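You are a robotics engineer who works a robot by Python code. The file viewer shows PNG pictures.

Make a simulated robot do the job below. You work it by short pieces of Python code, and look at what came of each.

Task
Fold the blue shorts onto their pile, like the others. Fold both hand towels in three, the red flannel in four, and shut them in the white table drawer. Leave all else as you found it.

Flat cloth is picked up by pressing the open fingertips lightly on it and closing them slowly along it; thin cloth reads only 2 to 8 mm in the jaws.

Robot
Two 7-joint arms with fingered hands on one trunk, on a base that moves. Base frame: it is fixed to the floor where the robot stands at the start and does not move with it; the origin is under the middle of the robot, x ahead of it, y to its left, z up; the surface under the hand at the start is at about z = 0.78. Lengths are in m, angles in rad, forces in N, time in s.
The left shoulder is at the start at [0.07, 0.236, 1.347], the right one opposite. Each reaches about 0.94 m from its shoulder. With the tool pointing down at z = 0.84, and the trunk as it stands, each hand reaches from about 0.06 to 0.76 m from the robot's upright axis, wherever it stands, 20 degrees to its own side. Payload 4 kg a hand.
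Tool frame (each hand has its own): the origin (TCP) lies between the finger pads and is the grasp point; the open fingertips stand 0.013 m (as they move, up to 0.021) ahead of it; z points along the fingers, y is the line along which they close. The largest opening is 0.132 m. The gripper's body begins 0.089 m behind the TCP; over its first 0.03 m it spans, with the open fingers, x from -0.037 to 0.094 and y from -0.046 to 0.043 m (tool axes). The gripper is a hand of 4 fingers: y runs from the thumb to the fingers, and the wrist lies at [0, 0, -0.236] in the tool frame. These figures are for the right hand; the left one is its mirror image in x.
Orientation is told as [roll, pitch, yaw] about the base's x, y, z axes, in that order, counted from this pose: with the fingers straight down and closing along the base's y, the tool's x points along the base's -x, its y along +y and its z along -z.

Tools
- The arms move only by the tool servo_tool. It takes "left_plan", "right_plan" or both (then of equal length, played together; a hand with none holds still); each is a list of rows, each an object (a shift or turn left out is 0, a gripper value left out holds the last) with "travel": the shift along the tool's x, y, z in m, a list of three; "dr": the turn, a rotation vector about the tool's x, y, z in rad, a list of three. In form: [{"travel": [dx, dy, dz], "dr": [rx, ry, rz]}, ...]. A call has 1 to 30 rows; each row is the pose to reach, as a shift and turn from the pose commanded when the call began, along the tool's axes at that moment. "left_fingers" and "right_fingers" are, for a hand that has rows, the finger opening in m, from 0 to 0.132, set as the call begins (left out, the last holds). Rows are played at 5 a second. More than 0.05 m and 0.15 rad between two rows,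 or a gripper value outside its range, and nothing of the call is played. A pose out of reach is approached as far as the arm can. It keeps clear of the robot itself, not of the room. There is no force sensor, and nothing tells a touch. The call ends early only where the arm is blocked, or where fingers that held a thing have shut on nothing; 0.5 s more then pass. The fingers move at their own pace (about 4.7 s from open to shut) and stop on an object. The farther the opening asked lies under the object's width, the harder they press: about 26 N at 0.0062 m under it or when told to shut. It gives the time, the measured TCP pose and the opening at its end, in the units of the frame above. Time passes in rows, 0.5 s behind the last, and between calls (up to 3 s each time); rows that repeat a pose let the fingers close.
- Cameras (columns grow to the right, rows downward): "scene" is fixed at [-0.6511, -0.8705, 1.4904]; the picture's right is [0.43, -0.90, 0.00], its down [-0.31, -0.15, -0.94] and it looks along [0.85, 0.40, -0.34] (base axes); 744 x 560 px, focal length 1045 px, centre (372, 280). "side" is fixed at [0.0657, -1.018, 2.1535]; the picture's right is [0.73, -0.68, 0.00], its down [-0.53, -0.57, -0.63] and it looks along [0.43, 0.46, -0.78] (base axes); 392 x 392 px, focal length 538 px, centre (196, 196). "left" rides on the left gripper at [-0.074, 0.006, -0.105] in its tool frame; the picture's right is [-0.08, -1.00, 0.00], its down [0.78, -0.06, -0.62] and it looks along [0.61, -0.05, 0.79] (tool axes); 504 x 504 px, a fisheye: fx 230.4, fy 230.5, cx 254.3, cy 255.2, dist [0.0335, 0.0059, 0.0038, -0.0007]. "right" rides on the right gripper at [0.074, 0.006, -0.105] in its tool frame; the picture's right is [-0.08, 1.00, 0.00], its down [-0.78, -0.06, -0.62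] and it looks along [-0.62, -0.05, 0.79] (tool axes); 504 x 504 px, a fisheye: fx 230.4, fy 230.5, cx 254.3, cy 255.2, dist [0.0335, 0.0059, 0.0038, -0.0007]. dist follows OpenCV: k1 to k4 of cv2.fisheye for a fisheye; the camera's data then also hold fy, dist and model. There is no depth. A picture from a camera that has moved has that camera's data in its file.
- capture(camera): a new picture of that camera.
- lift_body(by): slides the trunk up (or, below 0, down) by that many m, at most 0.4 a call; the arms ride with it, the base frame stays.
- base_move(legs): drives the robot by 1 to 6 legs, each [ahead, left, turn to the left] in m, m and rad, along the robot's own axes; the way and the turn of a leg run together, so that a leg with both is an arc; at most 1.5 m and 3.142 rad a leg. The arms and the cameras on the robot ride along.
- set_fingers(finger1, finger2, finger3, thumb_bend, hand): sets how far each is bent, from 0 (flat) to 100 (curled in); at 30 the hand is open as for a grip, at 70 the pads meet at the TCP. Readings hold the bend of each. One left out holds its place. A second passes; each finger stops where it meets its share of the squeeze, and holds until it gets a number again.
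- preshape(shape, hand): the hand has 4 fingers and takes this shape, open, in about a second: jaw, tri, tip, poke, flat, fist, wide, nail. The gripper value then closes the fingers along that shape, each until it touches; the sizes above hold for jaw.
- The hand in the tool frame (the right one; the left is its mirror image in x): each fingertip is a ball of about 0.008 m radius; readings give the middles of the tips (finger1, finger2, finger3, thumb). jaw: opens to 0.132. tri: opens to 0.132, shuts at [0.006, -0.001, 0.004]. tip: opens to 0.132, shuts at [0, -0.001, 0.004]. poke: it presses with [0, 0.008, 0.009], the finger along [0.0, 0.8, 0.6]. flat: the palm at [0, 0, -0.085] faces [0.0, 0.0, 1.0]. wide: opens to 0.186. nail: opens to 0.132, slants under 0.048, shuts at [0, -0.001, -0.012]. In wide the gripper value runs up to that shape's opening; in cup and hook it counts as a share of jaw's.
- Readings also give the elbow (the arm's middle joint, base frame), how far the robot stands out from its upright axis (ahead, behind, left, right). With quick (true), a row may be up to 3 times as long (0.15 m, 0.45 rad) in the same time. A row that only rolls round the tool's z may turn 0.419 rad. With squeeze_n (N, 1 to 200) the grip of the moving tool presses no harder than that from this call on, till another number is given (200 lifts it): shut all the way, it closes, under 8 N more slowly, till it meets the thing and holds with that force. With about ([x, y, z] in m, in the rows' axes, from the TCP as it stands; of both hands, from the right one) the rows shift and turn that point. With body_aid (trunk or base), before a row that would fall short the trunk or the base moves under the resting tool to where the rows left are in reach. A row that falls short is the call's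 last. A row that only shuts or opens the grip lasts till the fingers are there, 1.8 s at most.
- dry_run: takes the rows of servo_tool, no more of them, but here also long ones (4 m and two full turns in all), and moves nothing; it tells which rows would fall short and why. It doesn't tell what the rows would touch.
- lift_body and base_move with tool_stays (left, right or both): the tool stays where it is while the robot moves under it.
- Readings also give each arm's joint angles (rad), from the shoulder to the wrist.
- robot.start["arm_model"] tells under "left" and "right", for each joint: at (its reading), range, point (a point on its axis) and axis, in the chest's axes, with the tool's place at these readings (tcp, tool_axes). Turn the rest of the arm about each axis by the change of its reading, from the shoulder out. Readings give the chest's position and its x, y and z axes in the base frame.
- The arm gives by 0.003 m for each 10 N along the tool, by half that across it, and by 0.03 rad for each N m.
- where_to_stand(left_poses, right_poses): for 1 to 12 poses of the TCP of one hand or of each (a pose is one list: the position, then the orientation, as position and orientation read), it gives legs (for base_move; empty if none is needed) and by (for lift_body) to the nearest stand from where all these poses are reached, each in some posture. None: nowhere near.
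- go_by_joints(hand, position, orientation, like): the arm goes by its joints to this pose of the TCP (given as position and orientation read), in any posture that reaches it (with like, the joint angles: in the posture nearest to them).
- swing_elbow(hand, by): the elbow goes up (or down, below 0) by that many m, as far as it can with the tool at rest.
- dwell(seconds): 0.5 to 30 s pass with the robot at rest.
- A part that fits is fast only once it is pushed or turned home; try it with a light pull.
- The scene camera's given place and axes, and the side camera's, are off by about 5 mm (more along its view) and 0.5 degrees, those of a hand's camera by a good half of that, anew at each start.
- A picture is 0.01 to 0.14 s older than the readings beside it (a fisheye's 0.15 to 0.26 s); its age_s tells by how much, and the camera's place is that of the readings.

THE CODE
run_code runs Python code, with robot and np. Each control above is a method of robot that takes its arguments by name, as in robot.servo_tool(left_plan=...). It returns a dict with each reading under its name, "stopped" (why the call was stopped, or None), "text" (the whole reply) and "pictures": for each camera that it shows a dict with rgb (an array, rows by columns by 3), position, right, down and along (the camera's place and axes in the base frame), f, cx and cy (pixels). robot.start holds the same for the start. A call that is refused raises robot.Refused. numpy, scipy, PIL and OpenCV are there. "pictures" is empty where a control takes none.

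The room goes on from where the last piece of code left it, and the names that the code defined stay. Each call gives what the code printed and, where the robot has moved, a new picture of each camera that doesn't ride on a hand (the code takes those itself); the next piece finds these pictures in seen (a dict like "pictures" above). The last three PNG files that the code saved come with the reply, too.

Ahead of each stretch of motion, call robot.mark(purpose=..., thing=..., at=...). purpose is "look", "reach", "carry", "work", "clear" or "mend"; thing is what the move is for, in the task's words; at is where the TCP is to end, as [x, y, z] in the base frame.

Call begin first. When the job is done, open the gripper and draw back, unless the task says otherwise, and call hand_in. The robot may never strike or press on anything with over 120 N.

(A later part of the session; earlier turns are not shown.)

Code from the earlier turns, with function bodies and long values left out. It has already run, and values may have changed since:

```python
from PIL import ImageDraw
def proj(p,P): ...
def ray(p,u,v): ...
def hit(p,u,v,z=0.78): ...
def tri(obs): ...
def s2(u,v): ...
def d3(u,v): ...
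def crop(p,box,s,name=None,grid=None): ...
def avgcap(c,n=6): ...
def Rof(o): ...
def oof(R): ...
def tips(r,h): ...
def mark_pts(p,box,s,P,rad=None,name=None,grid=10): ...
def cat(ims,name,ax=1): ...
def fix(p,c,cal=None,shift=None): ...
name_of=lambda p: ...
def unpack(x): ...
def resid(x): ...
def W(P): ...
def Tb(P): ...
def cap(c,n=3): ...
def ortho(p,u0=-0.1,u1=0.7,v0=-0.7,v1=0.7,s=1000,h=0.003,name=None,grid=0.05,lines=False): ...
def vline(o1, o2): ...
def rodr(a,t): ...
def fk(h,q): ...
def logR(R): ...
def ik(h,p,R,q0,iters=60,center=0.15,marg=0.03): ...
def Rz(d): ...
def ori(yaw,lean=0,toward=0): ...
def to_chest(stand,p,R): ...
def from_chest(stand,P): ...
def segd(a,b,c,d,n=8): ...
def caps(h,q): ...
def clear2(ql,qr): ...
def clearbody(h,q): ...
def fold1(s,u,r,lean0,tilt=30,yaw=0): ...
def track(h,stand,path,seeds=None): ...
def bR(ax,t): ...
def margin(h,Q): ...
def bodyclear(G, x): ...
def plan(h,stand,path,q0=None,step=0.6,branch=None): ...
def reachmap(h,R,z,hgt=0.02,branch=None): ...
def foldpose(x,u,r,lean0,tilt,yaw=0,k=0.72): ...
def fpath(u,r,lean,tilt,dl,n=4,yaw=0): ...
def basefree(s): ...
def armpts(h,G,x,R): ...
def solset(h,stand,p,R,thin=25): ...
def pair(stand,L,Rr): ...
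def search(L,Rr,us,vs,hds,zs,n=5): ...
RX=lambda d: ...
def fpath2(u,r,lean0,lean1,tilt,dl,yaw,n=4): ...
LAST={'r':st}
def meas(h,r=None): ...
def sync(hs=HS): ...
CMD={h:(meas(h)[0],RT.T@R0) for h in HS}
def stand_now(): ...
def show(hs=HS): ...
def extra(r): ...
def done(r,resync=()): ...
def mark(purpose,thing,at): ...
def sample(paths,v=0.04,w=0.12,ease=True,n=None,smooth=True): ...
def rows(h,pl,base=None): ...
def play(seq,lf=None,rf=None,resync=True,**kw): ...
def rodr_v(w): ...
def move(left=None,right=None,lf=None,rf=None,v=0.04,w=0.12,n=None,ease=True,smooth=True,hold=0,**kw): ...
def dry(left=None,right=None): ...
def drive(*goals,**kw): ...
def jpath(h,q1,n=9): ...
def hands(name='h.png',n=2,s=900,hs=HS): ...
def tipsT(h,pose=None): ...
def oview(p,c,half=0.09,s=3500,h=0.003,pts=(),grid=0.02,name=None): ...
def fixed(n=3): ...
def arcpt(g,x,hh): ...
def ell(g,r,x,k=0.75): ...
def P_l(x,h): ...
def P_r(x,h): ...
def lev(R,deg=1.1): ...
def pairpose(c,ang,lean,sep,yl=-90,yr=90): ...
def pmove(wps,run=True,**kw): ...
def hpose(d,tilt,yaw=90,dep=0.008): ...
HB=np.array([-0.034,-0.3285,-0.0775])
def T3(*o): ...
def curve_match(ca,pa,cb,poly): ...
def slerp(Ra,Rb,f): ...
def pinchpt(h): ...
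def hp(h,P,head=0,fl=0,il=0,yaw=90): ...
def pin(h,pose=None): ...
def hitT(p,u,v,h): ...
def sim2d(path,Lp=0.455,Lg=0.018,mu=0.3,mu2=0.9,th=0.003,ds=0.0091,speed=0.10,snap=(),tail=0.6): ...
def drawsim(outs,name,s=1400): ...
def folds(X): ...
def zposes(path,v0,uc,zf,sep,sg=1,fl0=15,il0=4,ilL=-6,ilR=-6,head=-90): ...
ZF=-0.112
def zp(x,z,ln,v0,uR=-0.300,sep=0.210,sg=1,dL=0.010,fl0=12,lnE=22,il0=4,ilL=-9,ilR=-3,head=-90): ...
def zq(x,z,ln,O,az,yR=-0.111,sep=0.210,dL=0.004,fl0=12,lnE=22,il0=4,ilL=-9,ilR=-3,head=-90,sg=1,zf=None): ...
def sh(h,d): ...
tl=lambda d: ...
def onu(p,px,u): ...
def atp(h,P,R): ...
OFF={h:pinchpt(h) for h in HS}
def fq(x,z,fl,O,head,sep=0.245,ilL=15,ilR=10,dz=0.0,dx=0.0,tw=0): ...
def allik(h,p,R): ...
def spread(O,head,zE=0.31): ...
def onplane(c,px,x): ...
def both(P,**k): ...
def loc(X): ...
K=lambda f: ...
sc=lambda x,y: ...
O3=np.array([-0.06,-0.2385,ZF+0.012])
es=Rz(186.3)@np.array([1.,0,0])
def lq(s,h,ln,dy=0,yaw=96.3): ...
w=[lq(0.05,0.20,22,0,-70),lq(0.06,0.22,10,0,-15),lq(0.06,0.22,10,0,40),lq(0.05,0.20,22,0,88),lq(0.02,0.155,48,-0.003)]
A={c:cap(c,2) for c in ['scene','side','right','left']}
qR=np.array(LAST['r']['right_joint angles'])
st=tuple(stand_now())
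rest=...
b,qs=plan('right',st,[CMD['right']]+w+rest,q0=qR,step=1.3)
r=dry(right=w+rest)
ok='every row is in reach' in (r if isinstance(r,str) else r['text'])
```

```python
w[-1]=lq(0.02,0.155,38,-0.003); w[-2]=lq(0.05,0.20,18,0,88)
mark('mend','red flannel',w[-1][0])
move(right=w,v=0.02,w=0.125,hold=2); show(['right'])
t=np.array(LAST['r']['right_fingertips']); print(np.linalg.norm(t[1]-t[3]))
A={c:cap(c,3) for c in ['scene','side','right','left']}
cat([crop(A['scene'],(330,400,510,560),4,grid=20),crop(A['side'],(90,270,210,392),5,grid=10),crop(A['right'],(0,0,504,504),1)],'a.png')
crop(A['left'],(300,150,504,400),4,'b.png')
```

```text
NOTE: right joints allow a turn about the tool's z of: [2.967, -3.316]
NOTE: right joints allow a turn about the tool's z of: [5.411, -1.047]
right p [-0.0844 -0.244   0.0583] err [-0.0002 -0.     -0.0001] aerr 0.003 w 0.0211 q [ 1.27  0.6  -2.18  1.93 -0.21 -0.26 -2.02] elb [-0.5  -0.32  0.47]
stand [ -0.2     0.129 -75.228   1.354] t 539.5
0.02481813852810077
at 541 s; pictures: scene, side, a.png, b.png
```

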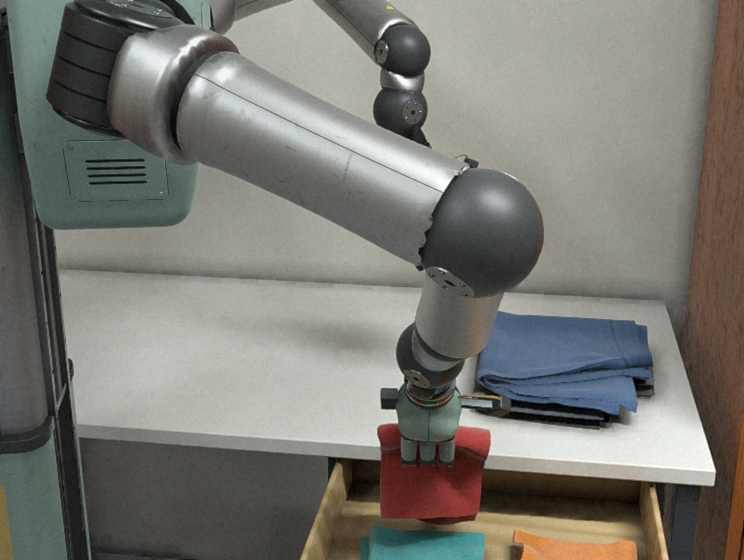

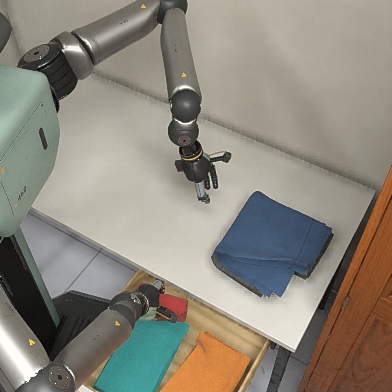

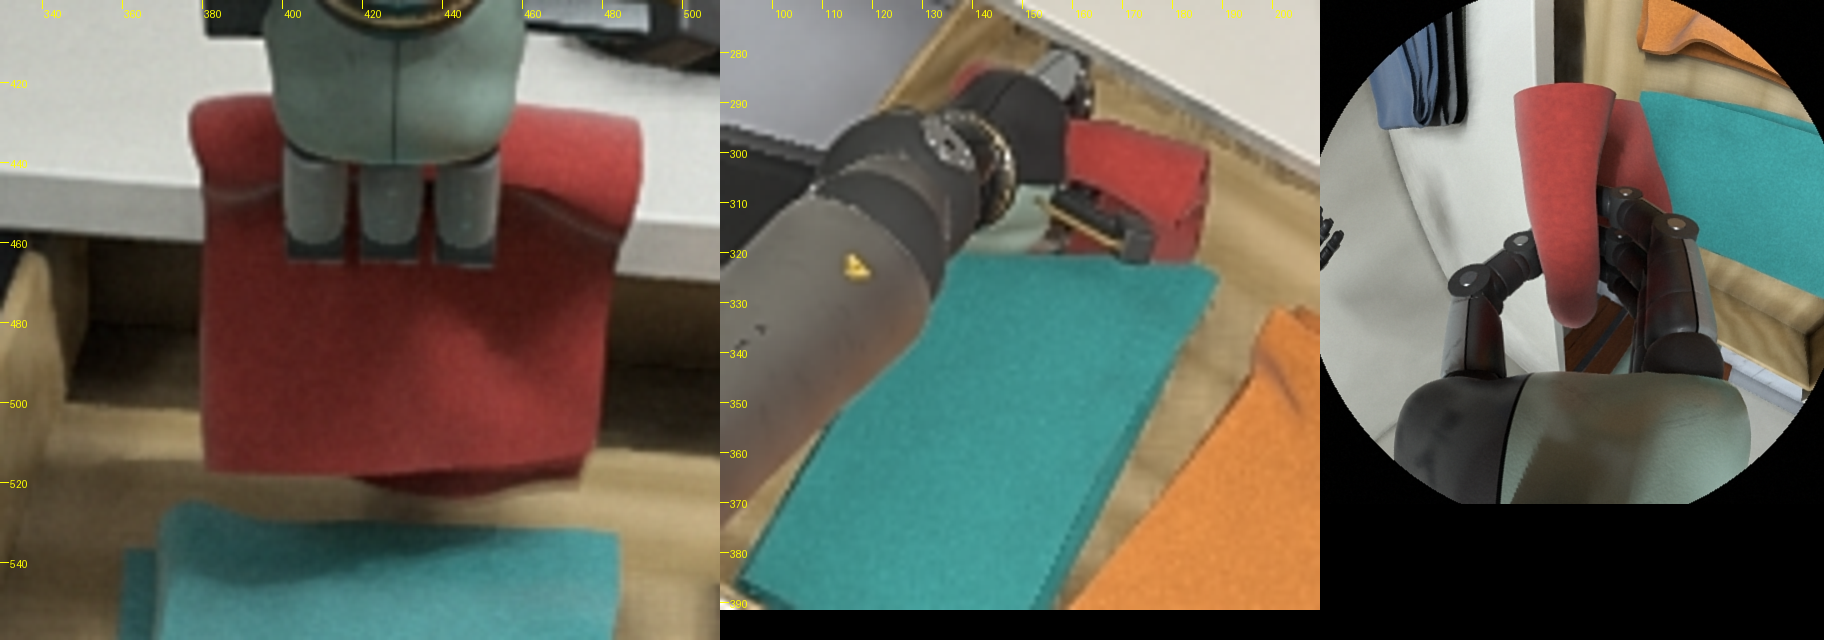

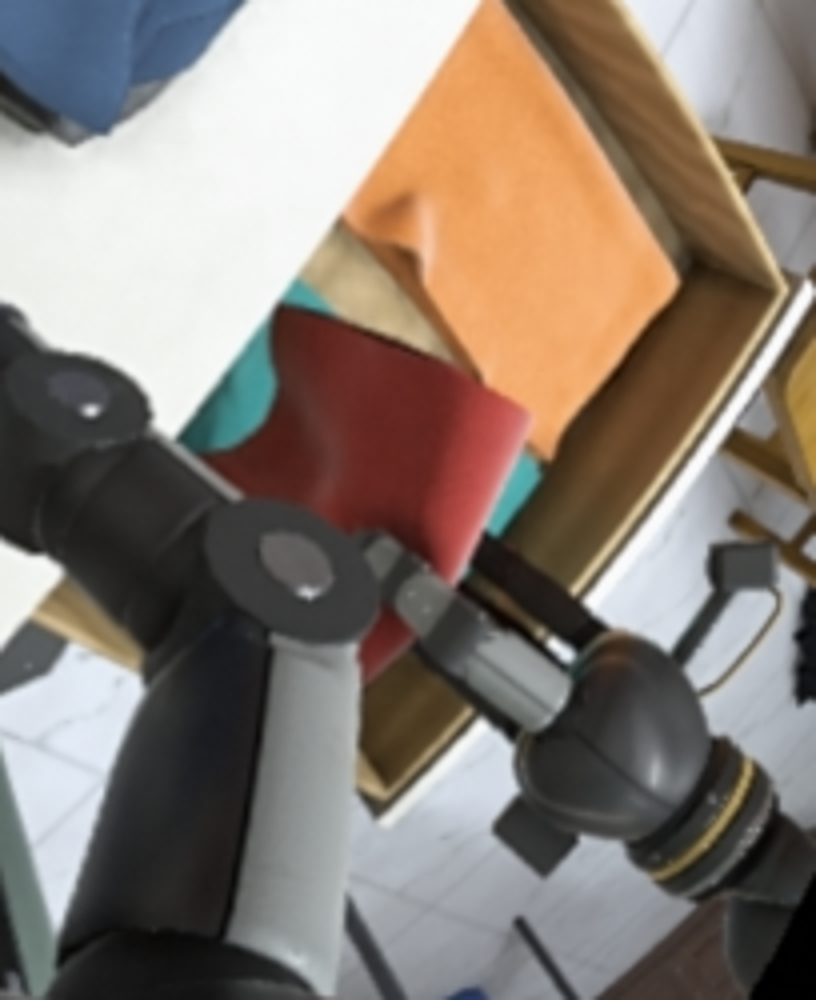

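```python
OFF['right']=pinchpt('right')
dy=0.004
g1=[lq(0.015,0.124,42,dy)]; g2=[lq(0.095,0.094,45,dy)]; g3=[lq(0.125,0.06,46,dy),lq(0.148,0.037,46,dy),lq(0.165,0.031,46,dy)]
r=dry(right=g1+g2+g3); ok='every row is in reach' in (r if isinstance(r,str) else r['text']); print(ok)
if ok:
    mark('carry','red flannel',g3[-1][0])
    keep=CMD['right']; sq=[sample({'right':g1},v=0.012,ease=False)]
    CMD['right']=g1[-1]; sq.append(sample({'right':g2},v=0.007,ease=False))
    CMD['right']=g2[-1]; sq.append(sample({'right':g3},v=0.009))
    CMD['right']=keep
    play({'right':sum([s['right'] for s in sq],[])}); show(['right'])
    A={c:cap(c,3) for c in ['scene','side','right','left']}
    cat([crop(A['side'],(90,270,210,392),7,grid=10),crop(A['right'],(0,0,504,504),2)],'a.png')
    cat([crop(A['left'],(330,180,480,330),5),crop(A['scene'],(330,470,510,560),5)],'b.png')
```

```text
NOTE: every row is in reach | right fingertips at the last pose, as now bent (base frame): [[0.333, -0.5, 0.7], [0.325, -0.478, 0.702], [0.316, -0.457, 0.7], [0.342, -0.471, 0.72]]
True
NOTE: right joints allow a turn about the tool's z of: [6.283, -0.698]
right p [-0.2277 -0.2525 -0.0667] err [0.0001 0.0001 0.    ] aerr 0.003 w 0.0211 q [ 0.9   0.82 -2.16  1.55  0.09  0.19 -2.44] elb [-0.59 -0.24  0.4 ]
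stand [ -0.2     0.129 -75.228   1.355] t 547.2
at 547 s; pictures: scene, side, a.png, b.png
```

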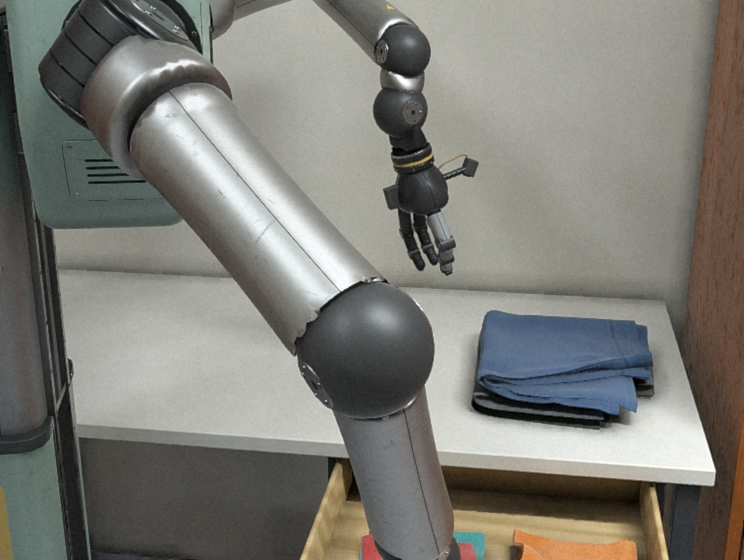

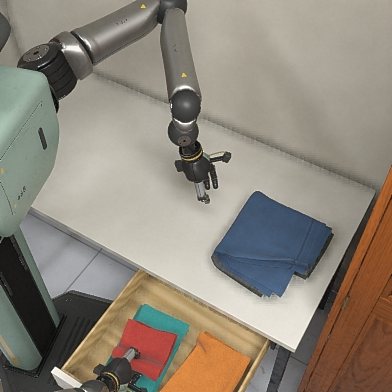

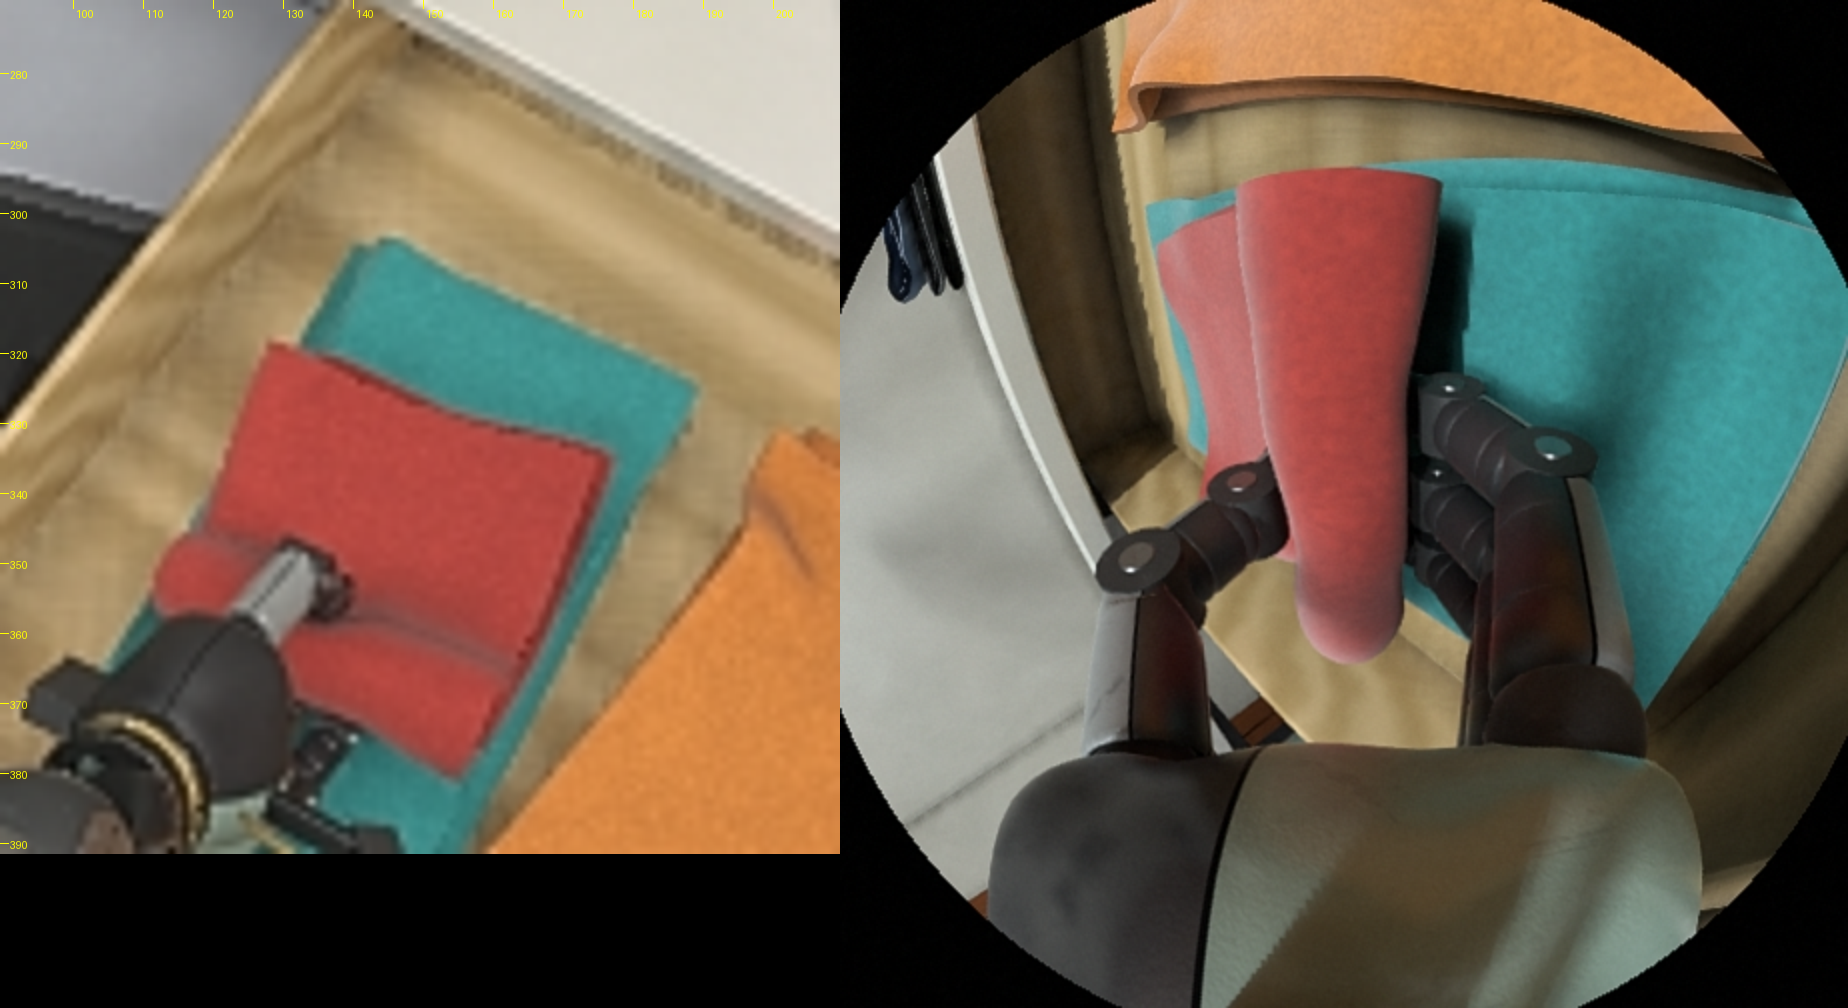

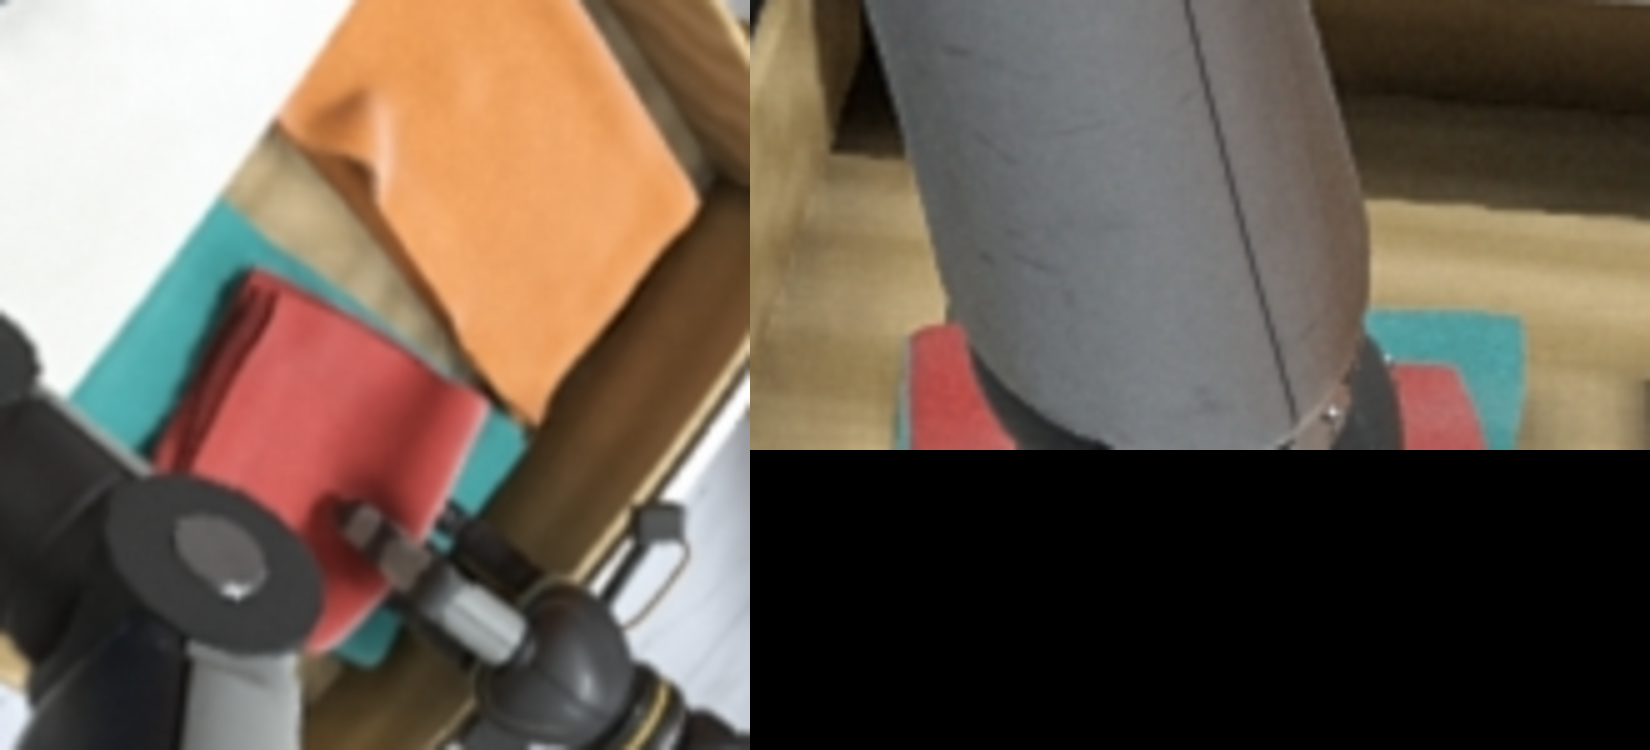

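```python
g4=[lq(0.186,0.042,44,dy),lq(0.202,0.067,42,dy),lq(0.218,0.115,42,dy)]
r=dry(right=[lq(0.165,0.036,46,dy)]+g4); ok='every row is in reach' in (r if isinstance(r,str) else r['text']); print(ok)
if ok:
    mark('clear','red flannel',g4[-1][0])
    move(right=[lq(0.165,0.036,45,dy)],rf=0.042,n=5)
    move(right=g4,v=0.009); show(['right'])
    A={c:cap(c,3) for c in ['scene','side','right','left']}
    cat([crop(A['side'],(90,270,210,392),7,grid=10),crop(A['right'],(0,0,504,504),2)],'a.png')
    cat([crop(A['left'],(330,180,480,330),5),crop(A['scene'],(330,470,510,560),5)],'b.png')
```

```text
NOTE: every row is in reach | right fingertips at the last pose, as now bent (base frame): [[0.283, -0.521, 0.784], [0.276, -0.499, 0.787], [0.267, -0.478, 0.784], [0.293, -0.492, 0.803]]
True
NOTE: right joints allow a turn about the tool's z of: [6.283, -0.698]
NOTE: right joints allow a turn about the tool's z of: [5.585, -0.524]
right p [-0.2801 -0.2592  0.0178] err [ 0.0001 -0.0002  0.0001] aerr 0.002 w 0.0413 q [ 1.08  1.1  -2.14  1.86 -0.14  0.11 -2.48] elb [-0.66 -0.22  0.48]
stand [ -0.2     0.129 -75.228   1.355] t 551.6
at 552 s; pictures: scene, side, a.png, b.png
```

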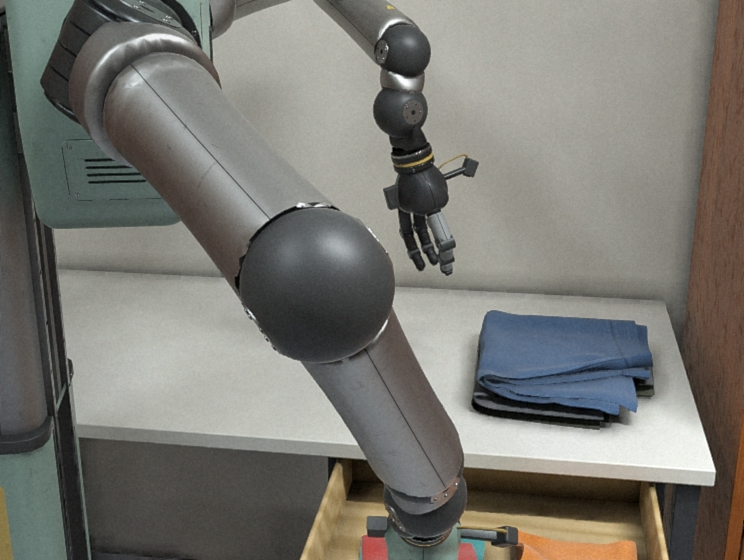

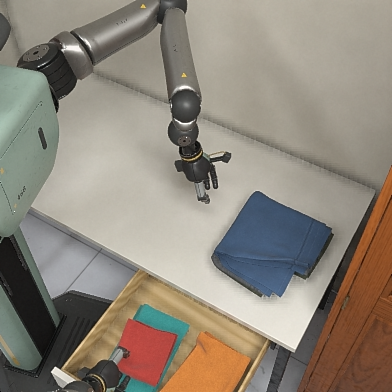

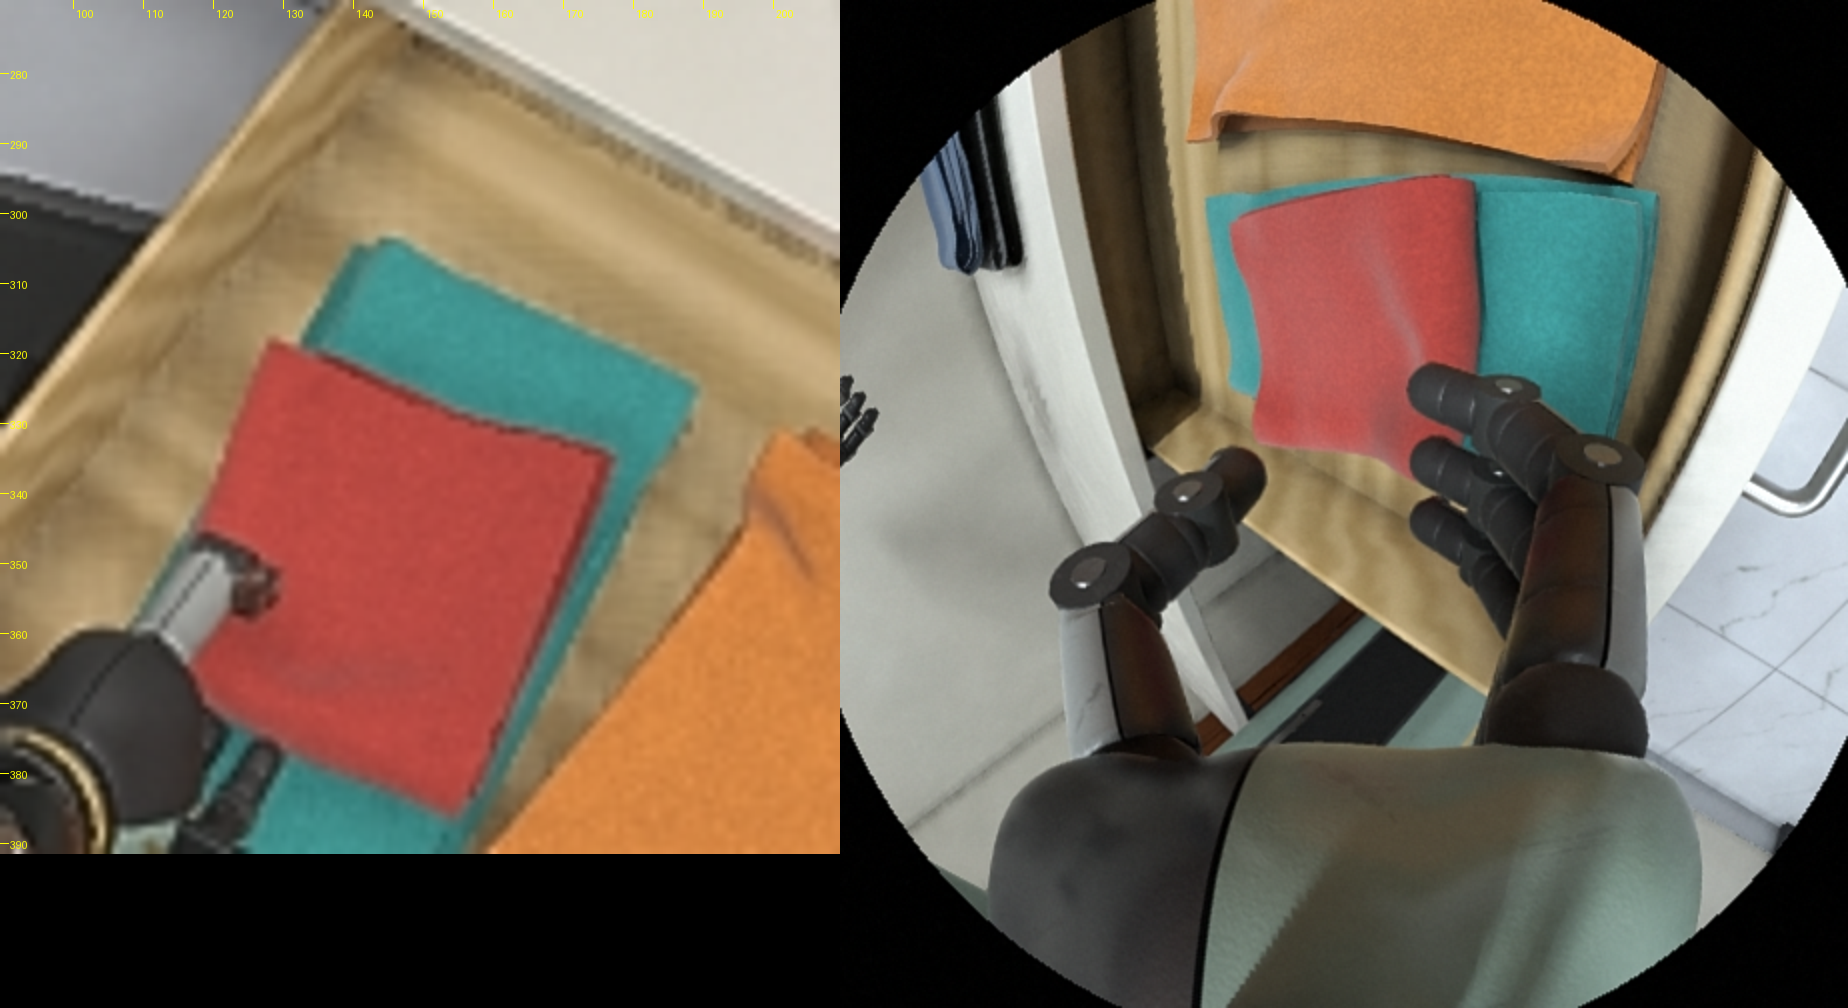

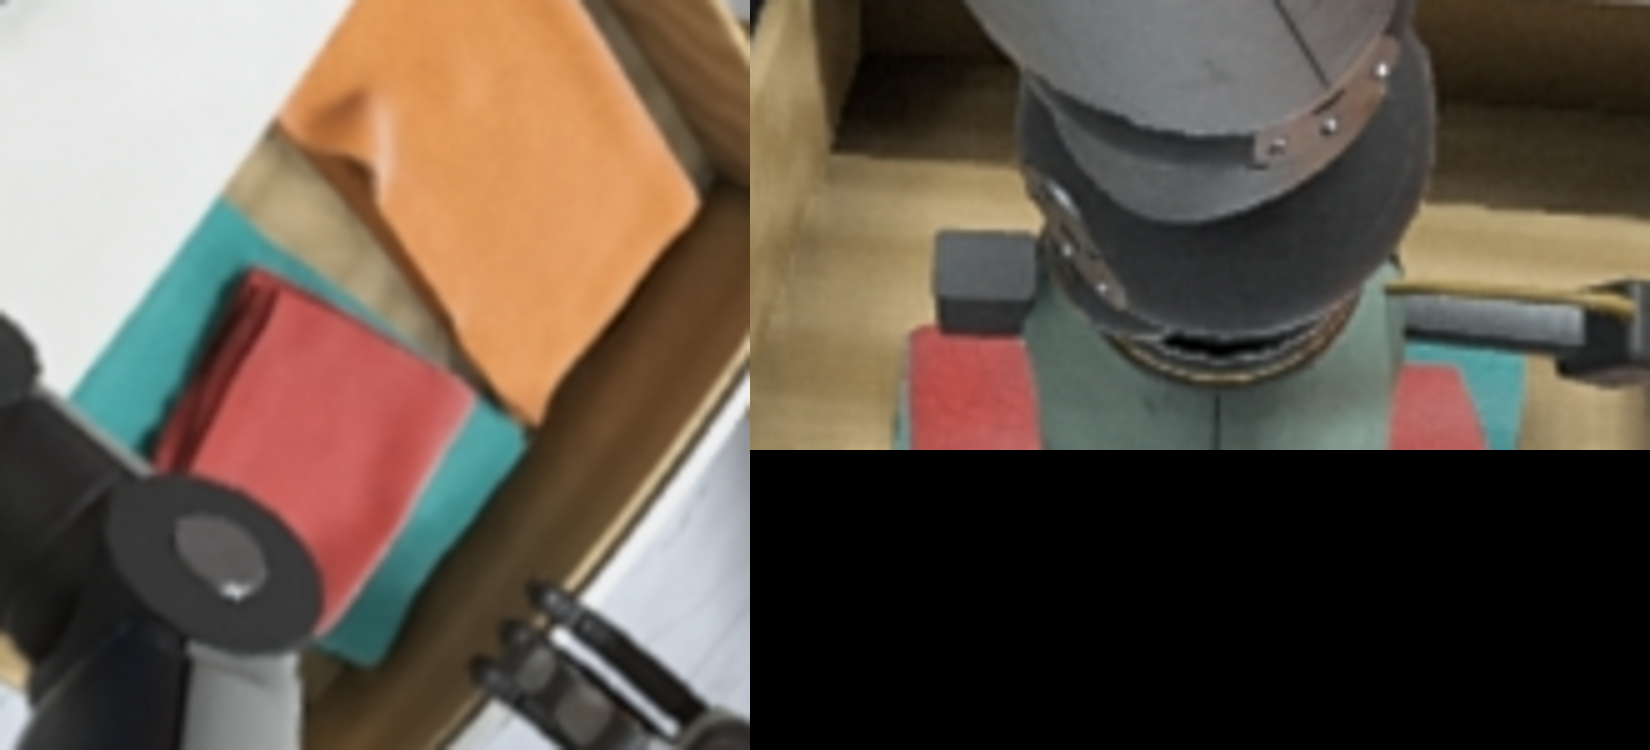

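```python
print('tube end',T3(('side',128,318.5),('right',208.5,220)),T3(('side',128,318.5),('right',208.5,220),('scene',363,535.5)))
print('free corner',T3(('side',176.5,335),('right',196,112)),T3(('side',176.5,335),('right',196,112),('scene',471.5,543.5)))
print('fold corner',T3(('side',155,386),('right',317,91),('left',425,260)))
print('fold corner2',T3(('side',112,366),('right',305,240),('left',393,307)))
ims=[ortho(A[c],-0.38,0.0,-0.56,-0.1,1900,ZF+0.03,grid=0.05) for c in ('side','right')]
cat(ims,'a.png')
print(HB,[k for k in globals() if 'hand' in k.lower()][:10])
```

```text
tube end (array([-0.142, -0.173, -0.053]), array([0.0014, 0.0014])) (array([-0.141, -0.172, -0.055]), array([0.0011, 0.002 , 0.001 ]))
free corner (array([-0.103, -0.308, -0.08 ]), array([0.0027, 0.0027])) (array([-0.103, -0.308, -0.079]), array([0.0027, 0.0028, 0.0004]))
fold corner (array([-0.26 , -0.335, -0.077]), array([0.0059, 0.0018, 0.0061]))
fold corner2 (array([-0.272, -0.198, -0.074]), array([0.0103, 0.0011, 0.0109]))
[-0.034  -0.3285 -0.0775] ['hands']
at 552 s; pictures: a.png
```

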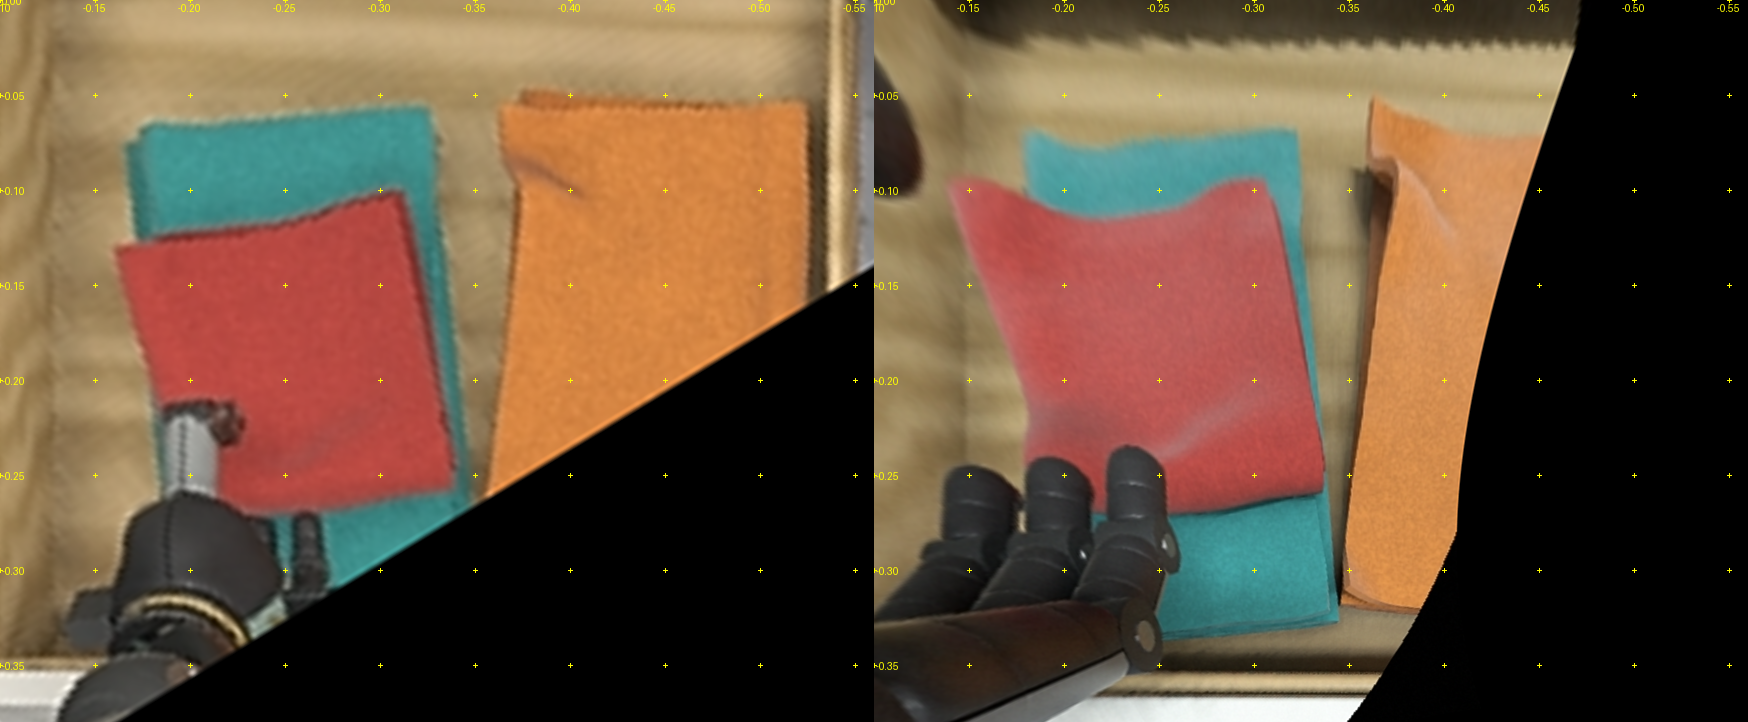

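```python
qR=np.array(LAST['r']['right_joint angles']); st=tuple(stand_now())
for yaw in (90,):
  for t0_,t1_ in [(25,17),(18,12),(12,8)]:
    w=[((-0.40,-0.30,0.03),ori(93,52,3)),((-0.475,-0.325,-0.02),ori(90,62,0)),hpose(0.43,t0_,yaw)]
    push=[hpose(d,t1_+(t0_-t1_)*d/0.379,yaw) for d in (0.379,0.3,0.2,0.1,0.0,-0.012)]
    b,qs=plan('right',st,[CMD['right']]+w+push,q0=qR,step=0.9); print(t0_,t1_,round(b,2),qs[:,6].round(2),qs[:,3].round(2))
    r=dry(right=w+push)
```

```text
25 17 0.31 [-2.5  -2.55 -2.5  -2.65 -2.5  -2.4  -2.3  -2.4  -2.55 -2.55] [1.85 1.6  1.02 0.51 0.73 0.85 0.89 0.84 0.62 0.58]
NOTE: every row is in reach | right fingertips at the last pose, as now bent (base frame): [[0.56, -0.511, 0.671], [0.552, -0.489, 0.671], [0.546, -0.467, 0.67], [0.568, -0.484, 0.729]]
Traceback (most recent call last):
  File "code243", line 6, in <module>
    b,qs=plan('right',st,[CMD['right']]+w+push,q0=qR,step=0.9); print(t0_,t1_,round(b,2),qs[:,6].round(2),qs[:,3].round(2))
                                                                                         ~~^^^^^
TypeError: 'NoneType' object is not subscriptable
at 552 s; pictures: scene, side
```

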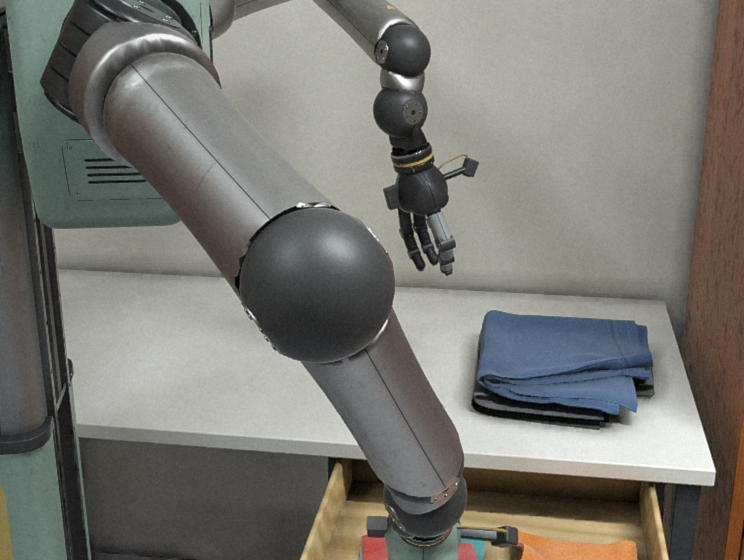

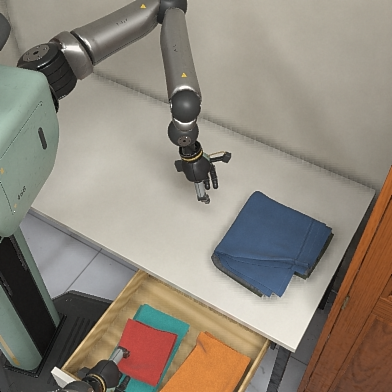

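```python
w=[((-0.40,-0.30,0.03),ori(93,52,3)),((-0.475,-0.325,-0.02),ori(90,62,0)),hpose(0.425,25,90)]
pl,Rl=CMD['left']
wl=[(pl+np.array([-0.01,0.11,0.0])*f,Rl) for f in (0.4,0.8,1.0)]
r=dry(left=wl,right=w); ok='every row is in reach' in (r if isinstance(r,str) else r['text']); print(ok)
if ok:
    mark('reach','white table drawer',hpose(0.379,25,90)[0])
    move(left=wl,right=w,rf=0.032,v=0.028,hold=1); show()
    A={c:cap(c,3) for c in ['scene','side','right','left']}
    cat([crop(A['side'],(40,260,280,392),4,grid=20),crop(A['right'],(60,60,444,400),2)],'a.png')
    cat([crop(A['left'],(320,120,490,320),5),crop(A['scene'],(330,470,510,560),5)],'b.png')
```

```text
NOTE: left hand would fall short: row 2, 3 (row 2: joint 4 at its end (1 is at the shoulder); short by 0.006 m and 0.0 rad; the last pose is in reach with the trunk moved by 0.05 m; with body_aid the robot looks for a place from which the rows are in reach) | left fingertips at the last pose, as now bent (base frame): [[0.714, -0.237, 0.99], [0.699, -0.221, 0.984], [0.683, -0.205, 0.978], [0.664, -0.254, 0.987]] | right fingertips at the last pose, as now bent (base frame): [[0.136, -0.637, 0.671], [0.129, -0.615, 0.671], [0.123, -0.593, 0.671], [0.152, -0.608, 0.726]]
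False
at 552 s; pictures: scene, side
```

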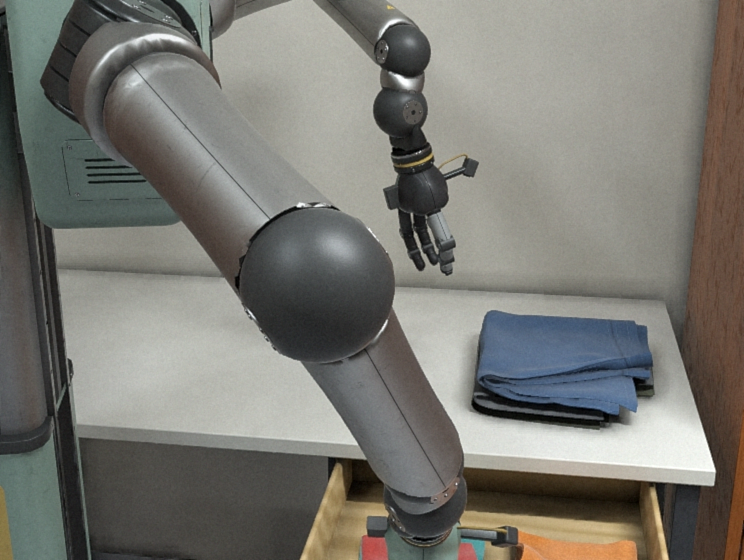

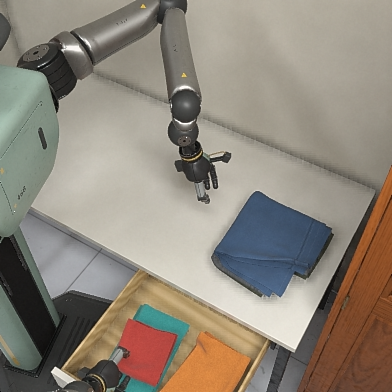

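```python
Rl2=ori(-70,2,-70)
wl=[(pl+np.array([0.0,0.085,-0.02])*f,slerp(Rl,Rl2,f)) for f in (0.4,0.8,1.0)]
r=dry(left=wl,right=w); ok='every row is in reach' in (r if isinstance(r,str) else r['text']); print(ok)
if ok:
    mark('reach','white table drawer',hpose(0.379,25,90)[0])
    move(left=wl,right=w,rf=0.032,v=0.028,hold=1); show()
    A={c:cap(c,3) for c in ['scene','side','right','left']}
    cat([crop(A['side'],(40,260,280,392),4,grid=20),crop(A['right'],(60,60,444,400),2)],'a.png')
    cat([crop(A['left'],(320,120,490,320),5),crop(A['scene'],(330,470,510,560),5)],'b.png')
```

```text
NOTE: every row is in reach | left fingertips at the last pose, as now bent (base frame): [[0.73, -0.262, 0.965], [0.717, -0.243, 0.964], [0.703, -0.225, 0.963], [0.678, -0.272, 0.966]] | right fingertips at the last pose, as now bent (base frame): [[0.136, -0.637, 0.671], [0.129, -0.615, 0.671], [0.123, -0.593, 0.671], [0.152, -0.608, 0.726]]
True
NOTE: left joints allow a turn about the tool's z of: [1.047, -4.887] | right joints allow a turn about the tool's z of: [6.109, -0.873]
left p [ 0.1877 -0.1478  0.1891] err [-0.  0.  0.] aerr 0.005 w 0.0312 q [ 1.85  1.13 -2.2   2.33 -1.2  -0.2  -1.92] elb [0.38 0.03 0.61]
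right p [-0.4523 -0.329  -0.0808] err [-0.0002 -0.0001  0.    ] aerr 0.001 w 0.0324 q [ 0.39  0.76 -1.61  0.51  0.37  1.3  -2.34] elb [-0.59 -0.16  0.32]
stand [ -0.2     0.129 -75.228   1.355] t 555.3
at 555 s; pictures: scene, side, a.png, b.png
```

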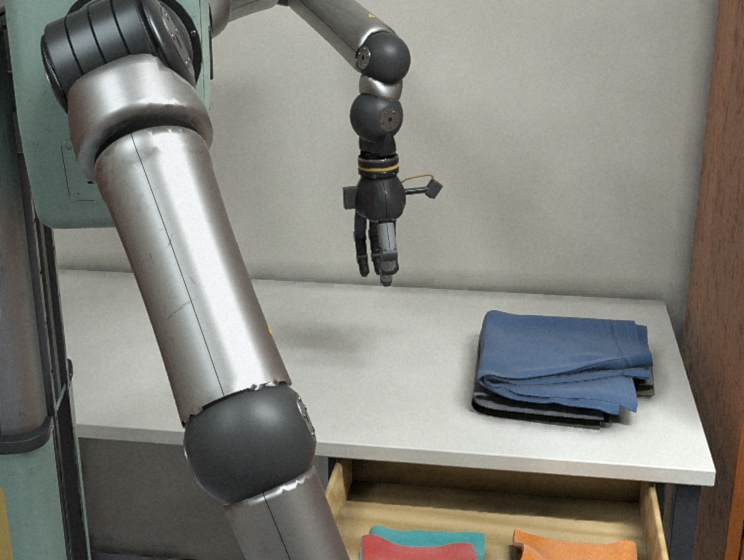

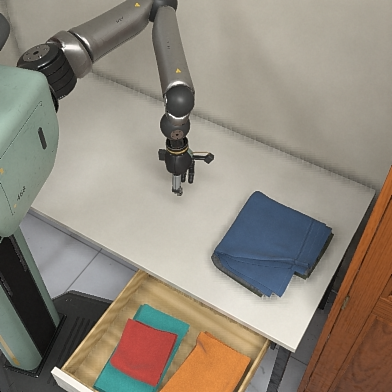

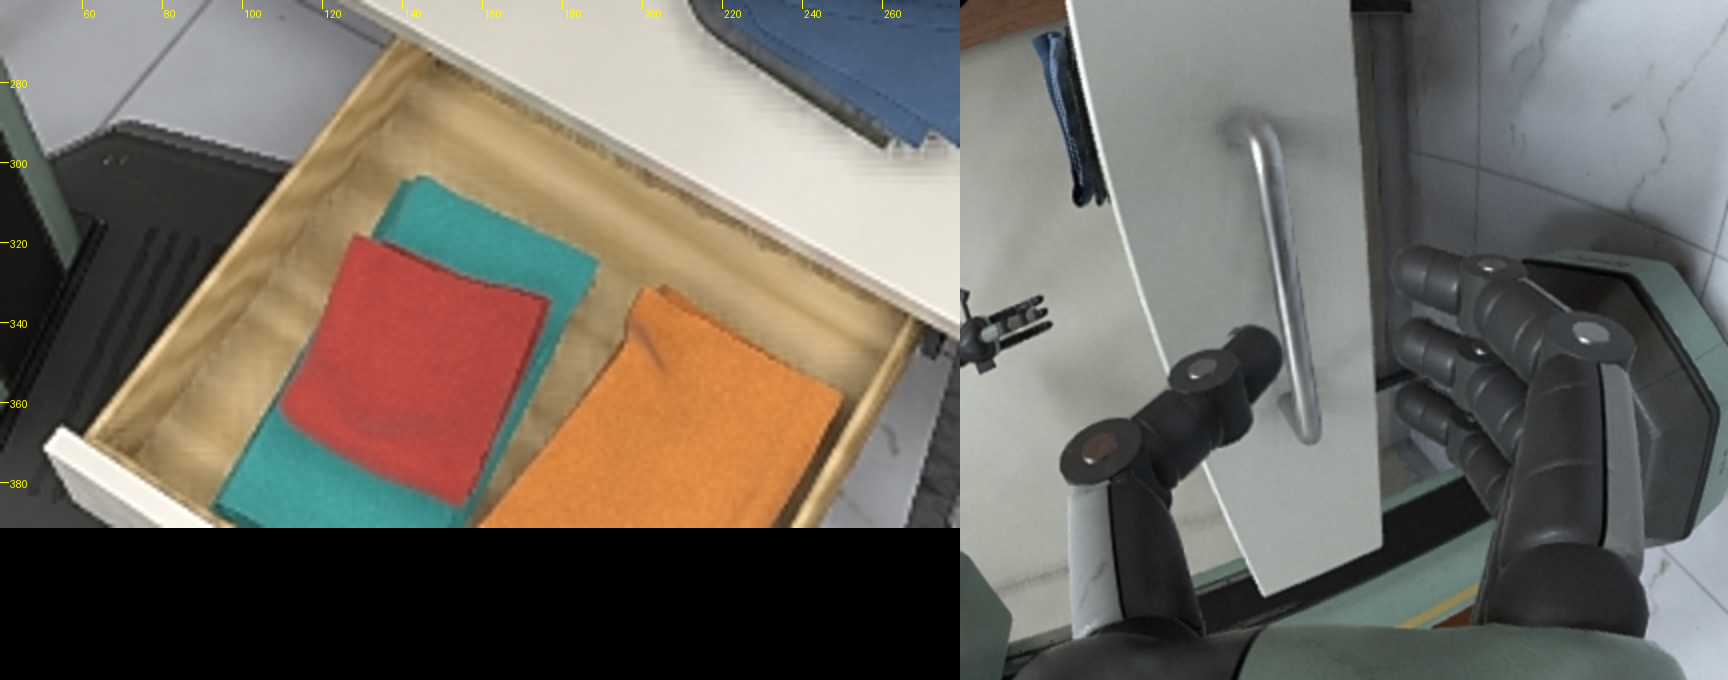

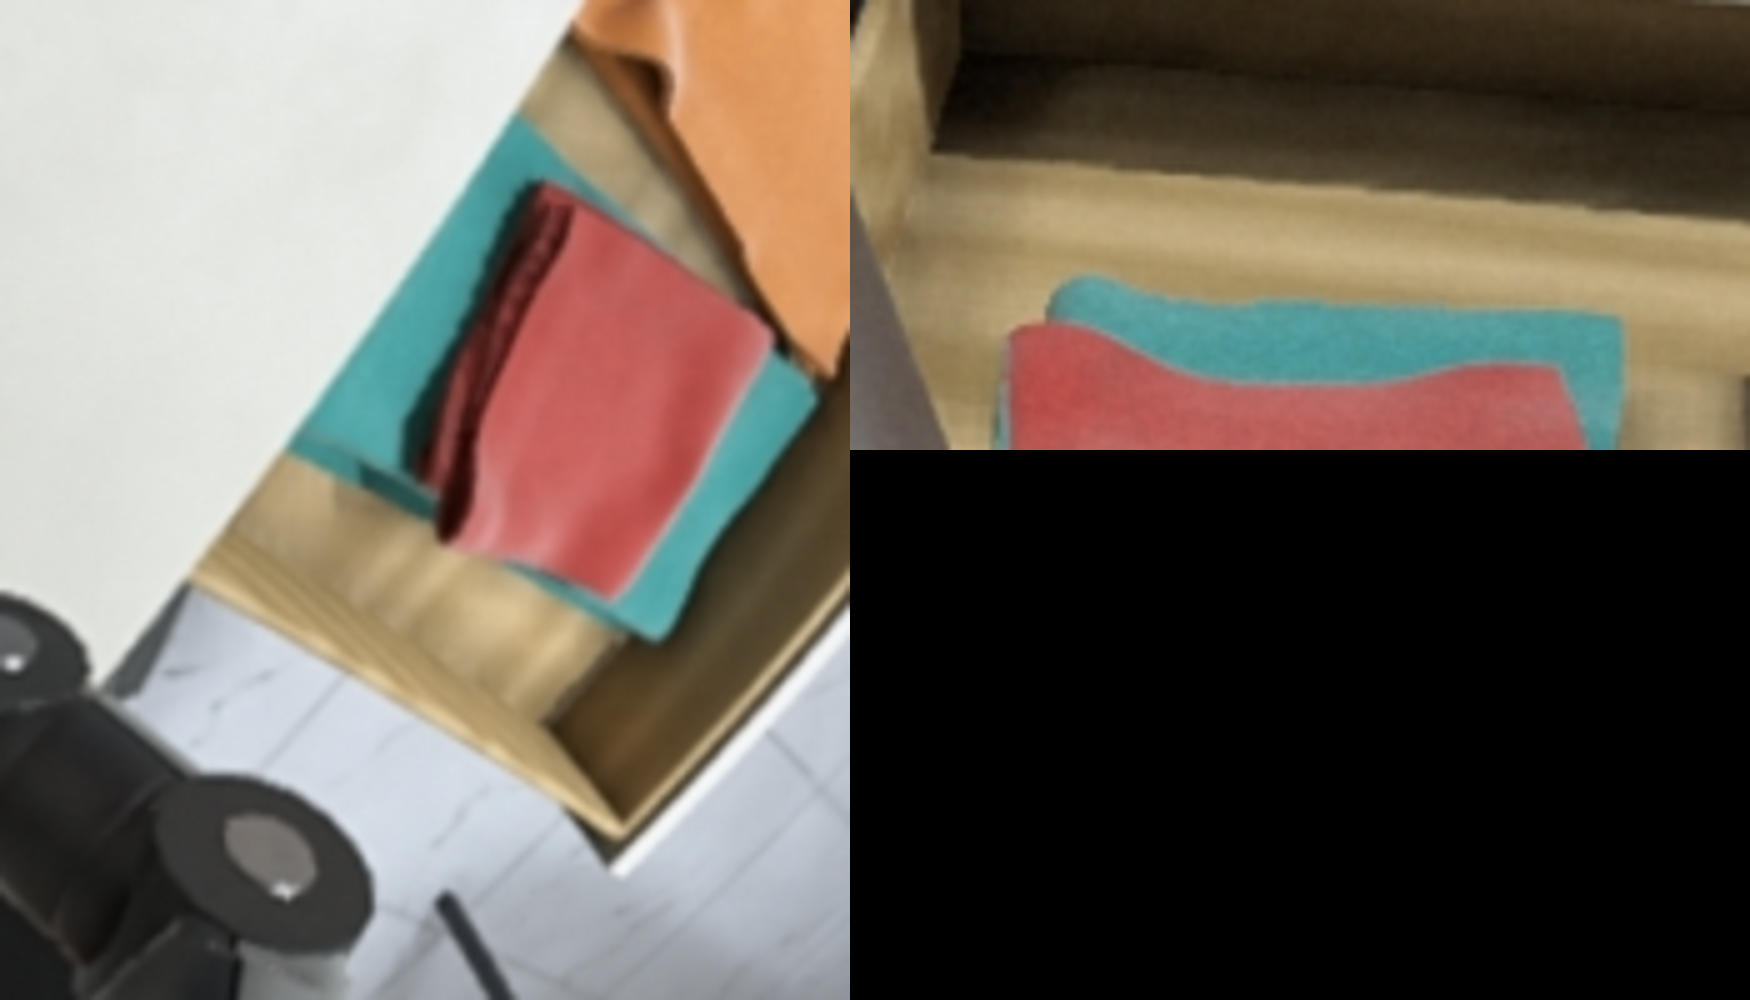

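```python
B0=HB-[0.379,0,0]
im=crop(A['right'],(160,90,330,310),5,grid=10); d=ImageDraw.Draw(im)
for X in [B0+[0,y,0] for y in (-0.06,-0.03,0,0.03,0.06)]+[np.array([-0.381,y,z]) for y in (-0.4,-0.3,-0.2) for z in (-0.035,-0.126)]:
    x,y=proj(A['right'],W(X)); x=(x-160+.5)*5;y=(y-90+.5)*5; d.ellipse([x-4,y-4,x+4,y+4],outline=(255,0,0))
im.save('a.png')
print([onu(A['right'],px,B0[0]).round(4) for px in [(213.5,135),(225,205),(235,270)]])
print(onu(A['right'],(212,358),-0.381),onu(A['right'],(271,333),-0.381), onu(A['side'],(50.5,371),-0.381))
```

```text
[array([-0.413 , -0.3828, -0.0805]), array([-0.413 , -0.3337, -0.0812]), array([-0.413 , -0.2729, -0.0806])]
[-0.381  -0.0949 -0.0301] [-0.381  -0.0954 -0.1273] [-0.381  -0.0965 -0.0204]
at 555 s; pictures: a.png
```

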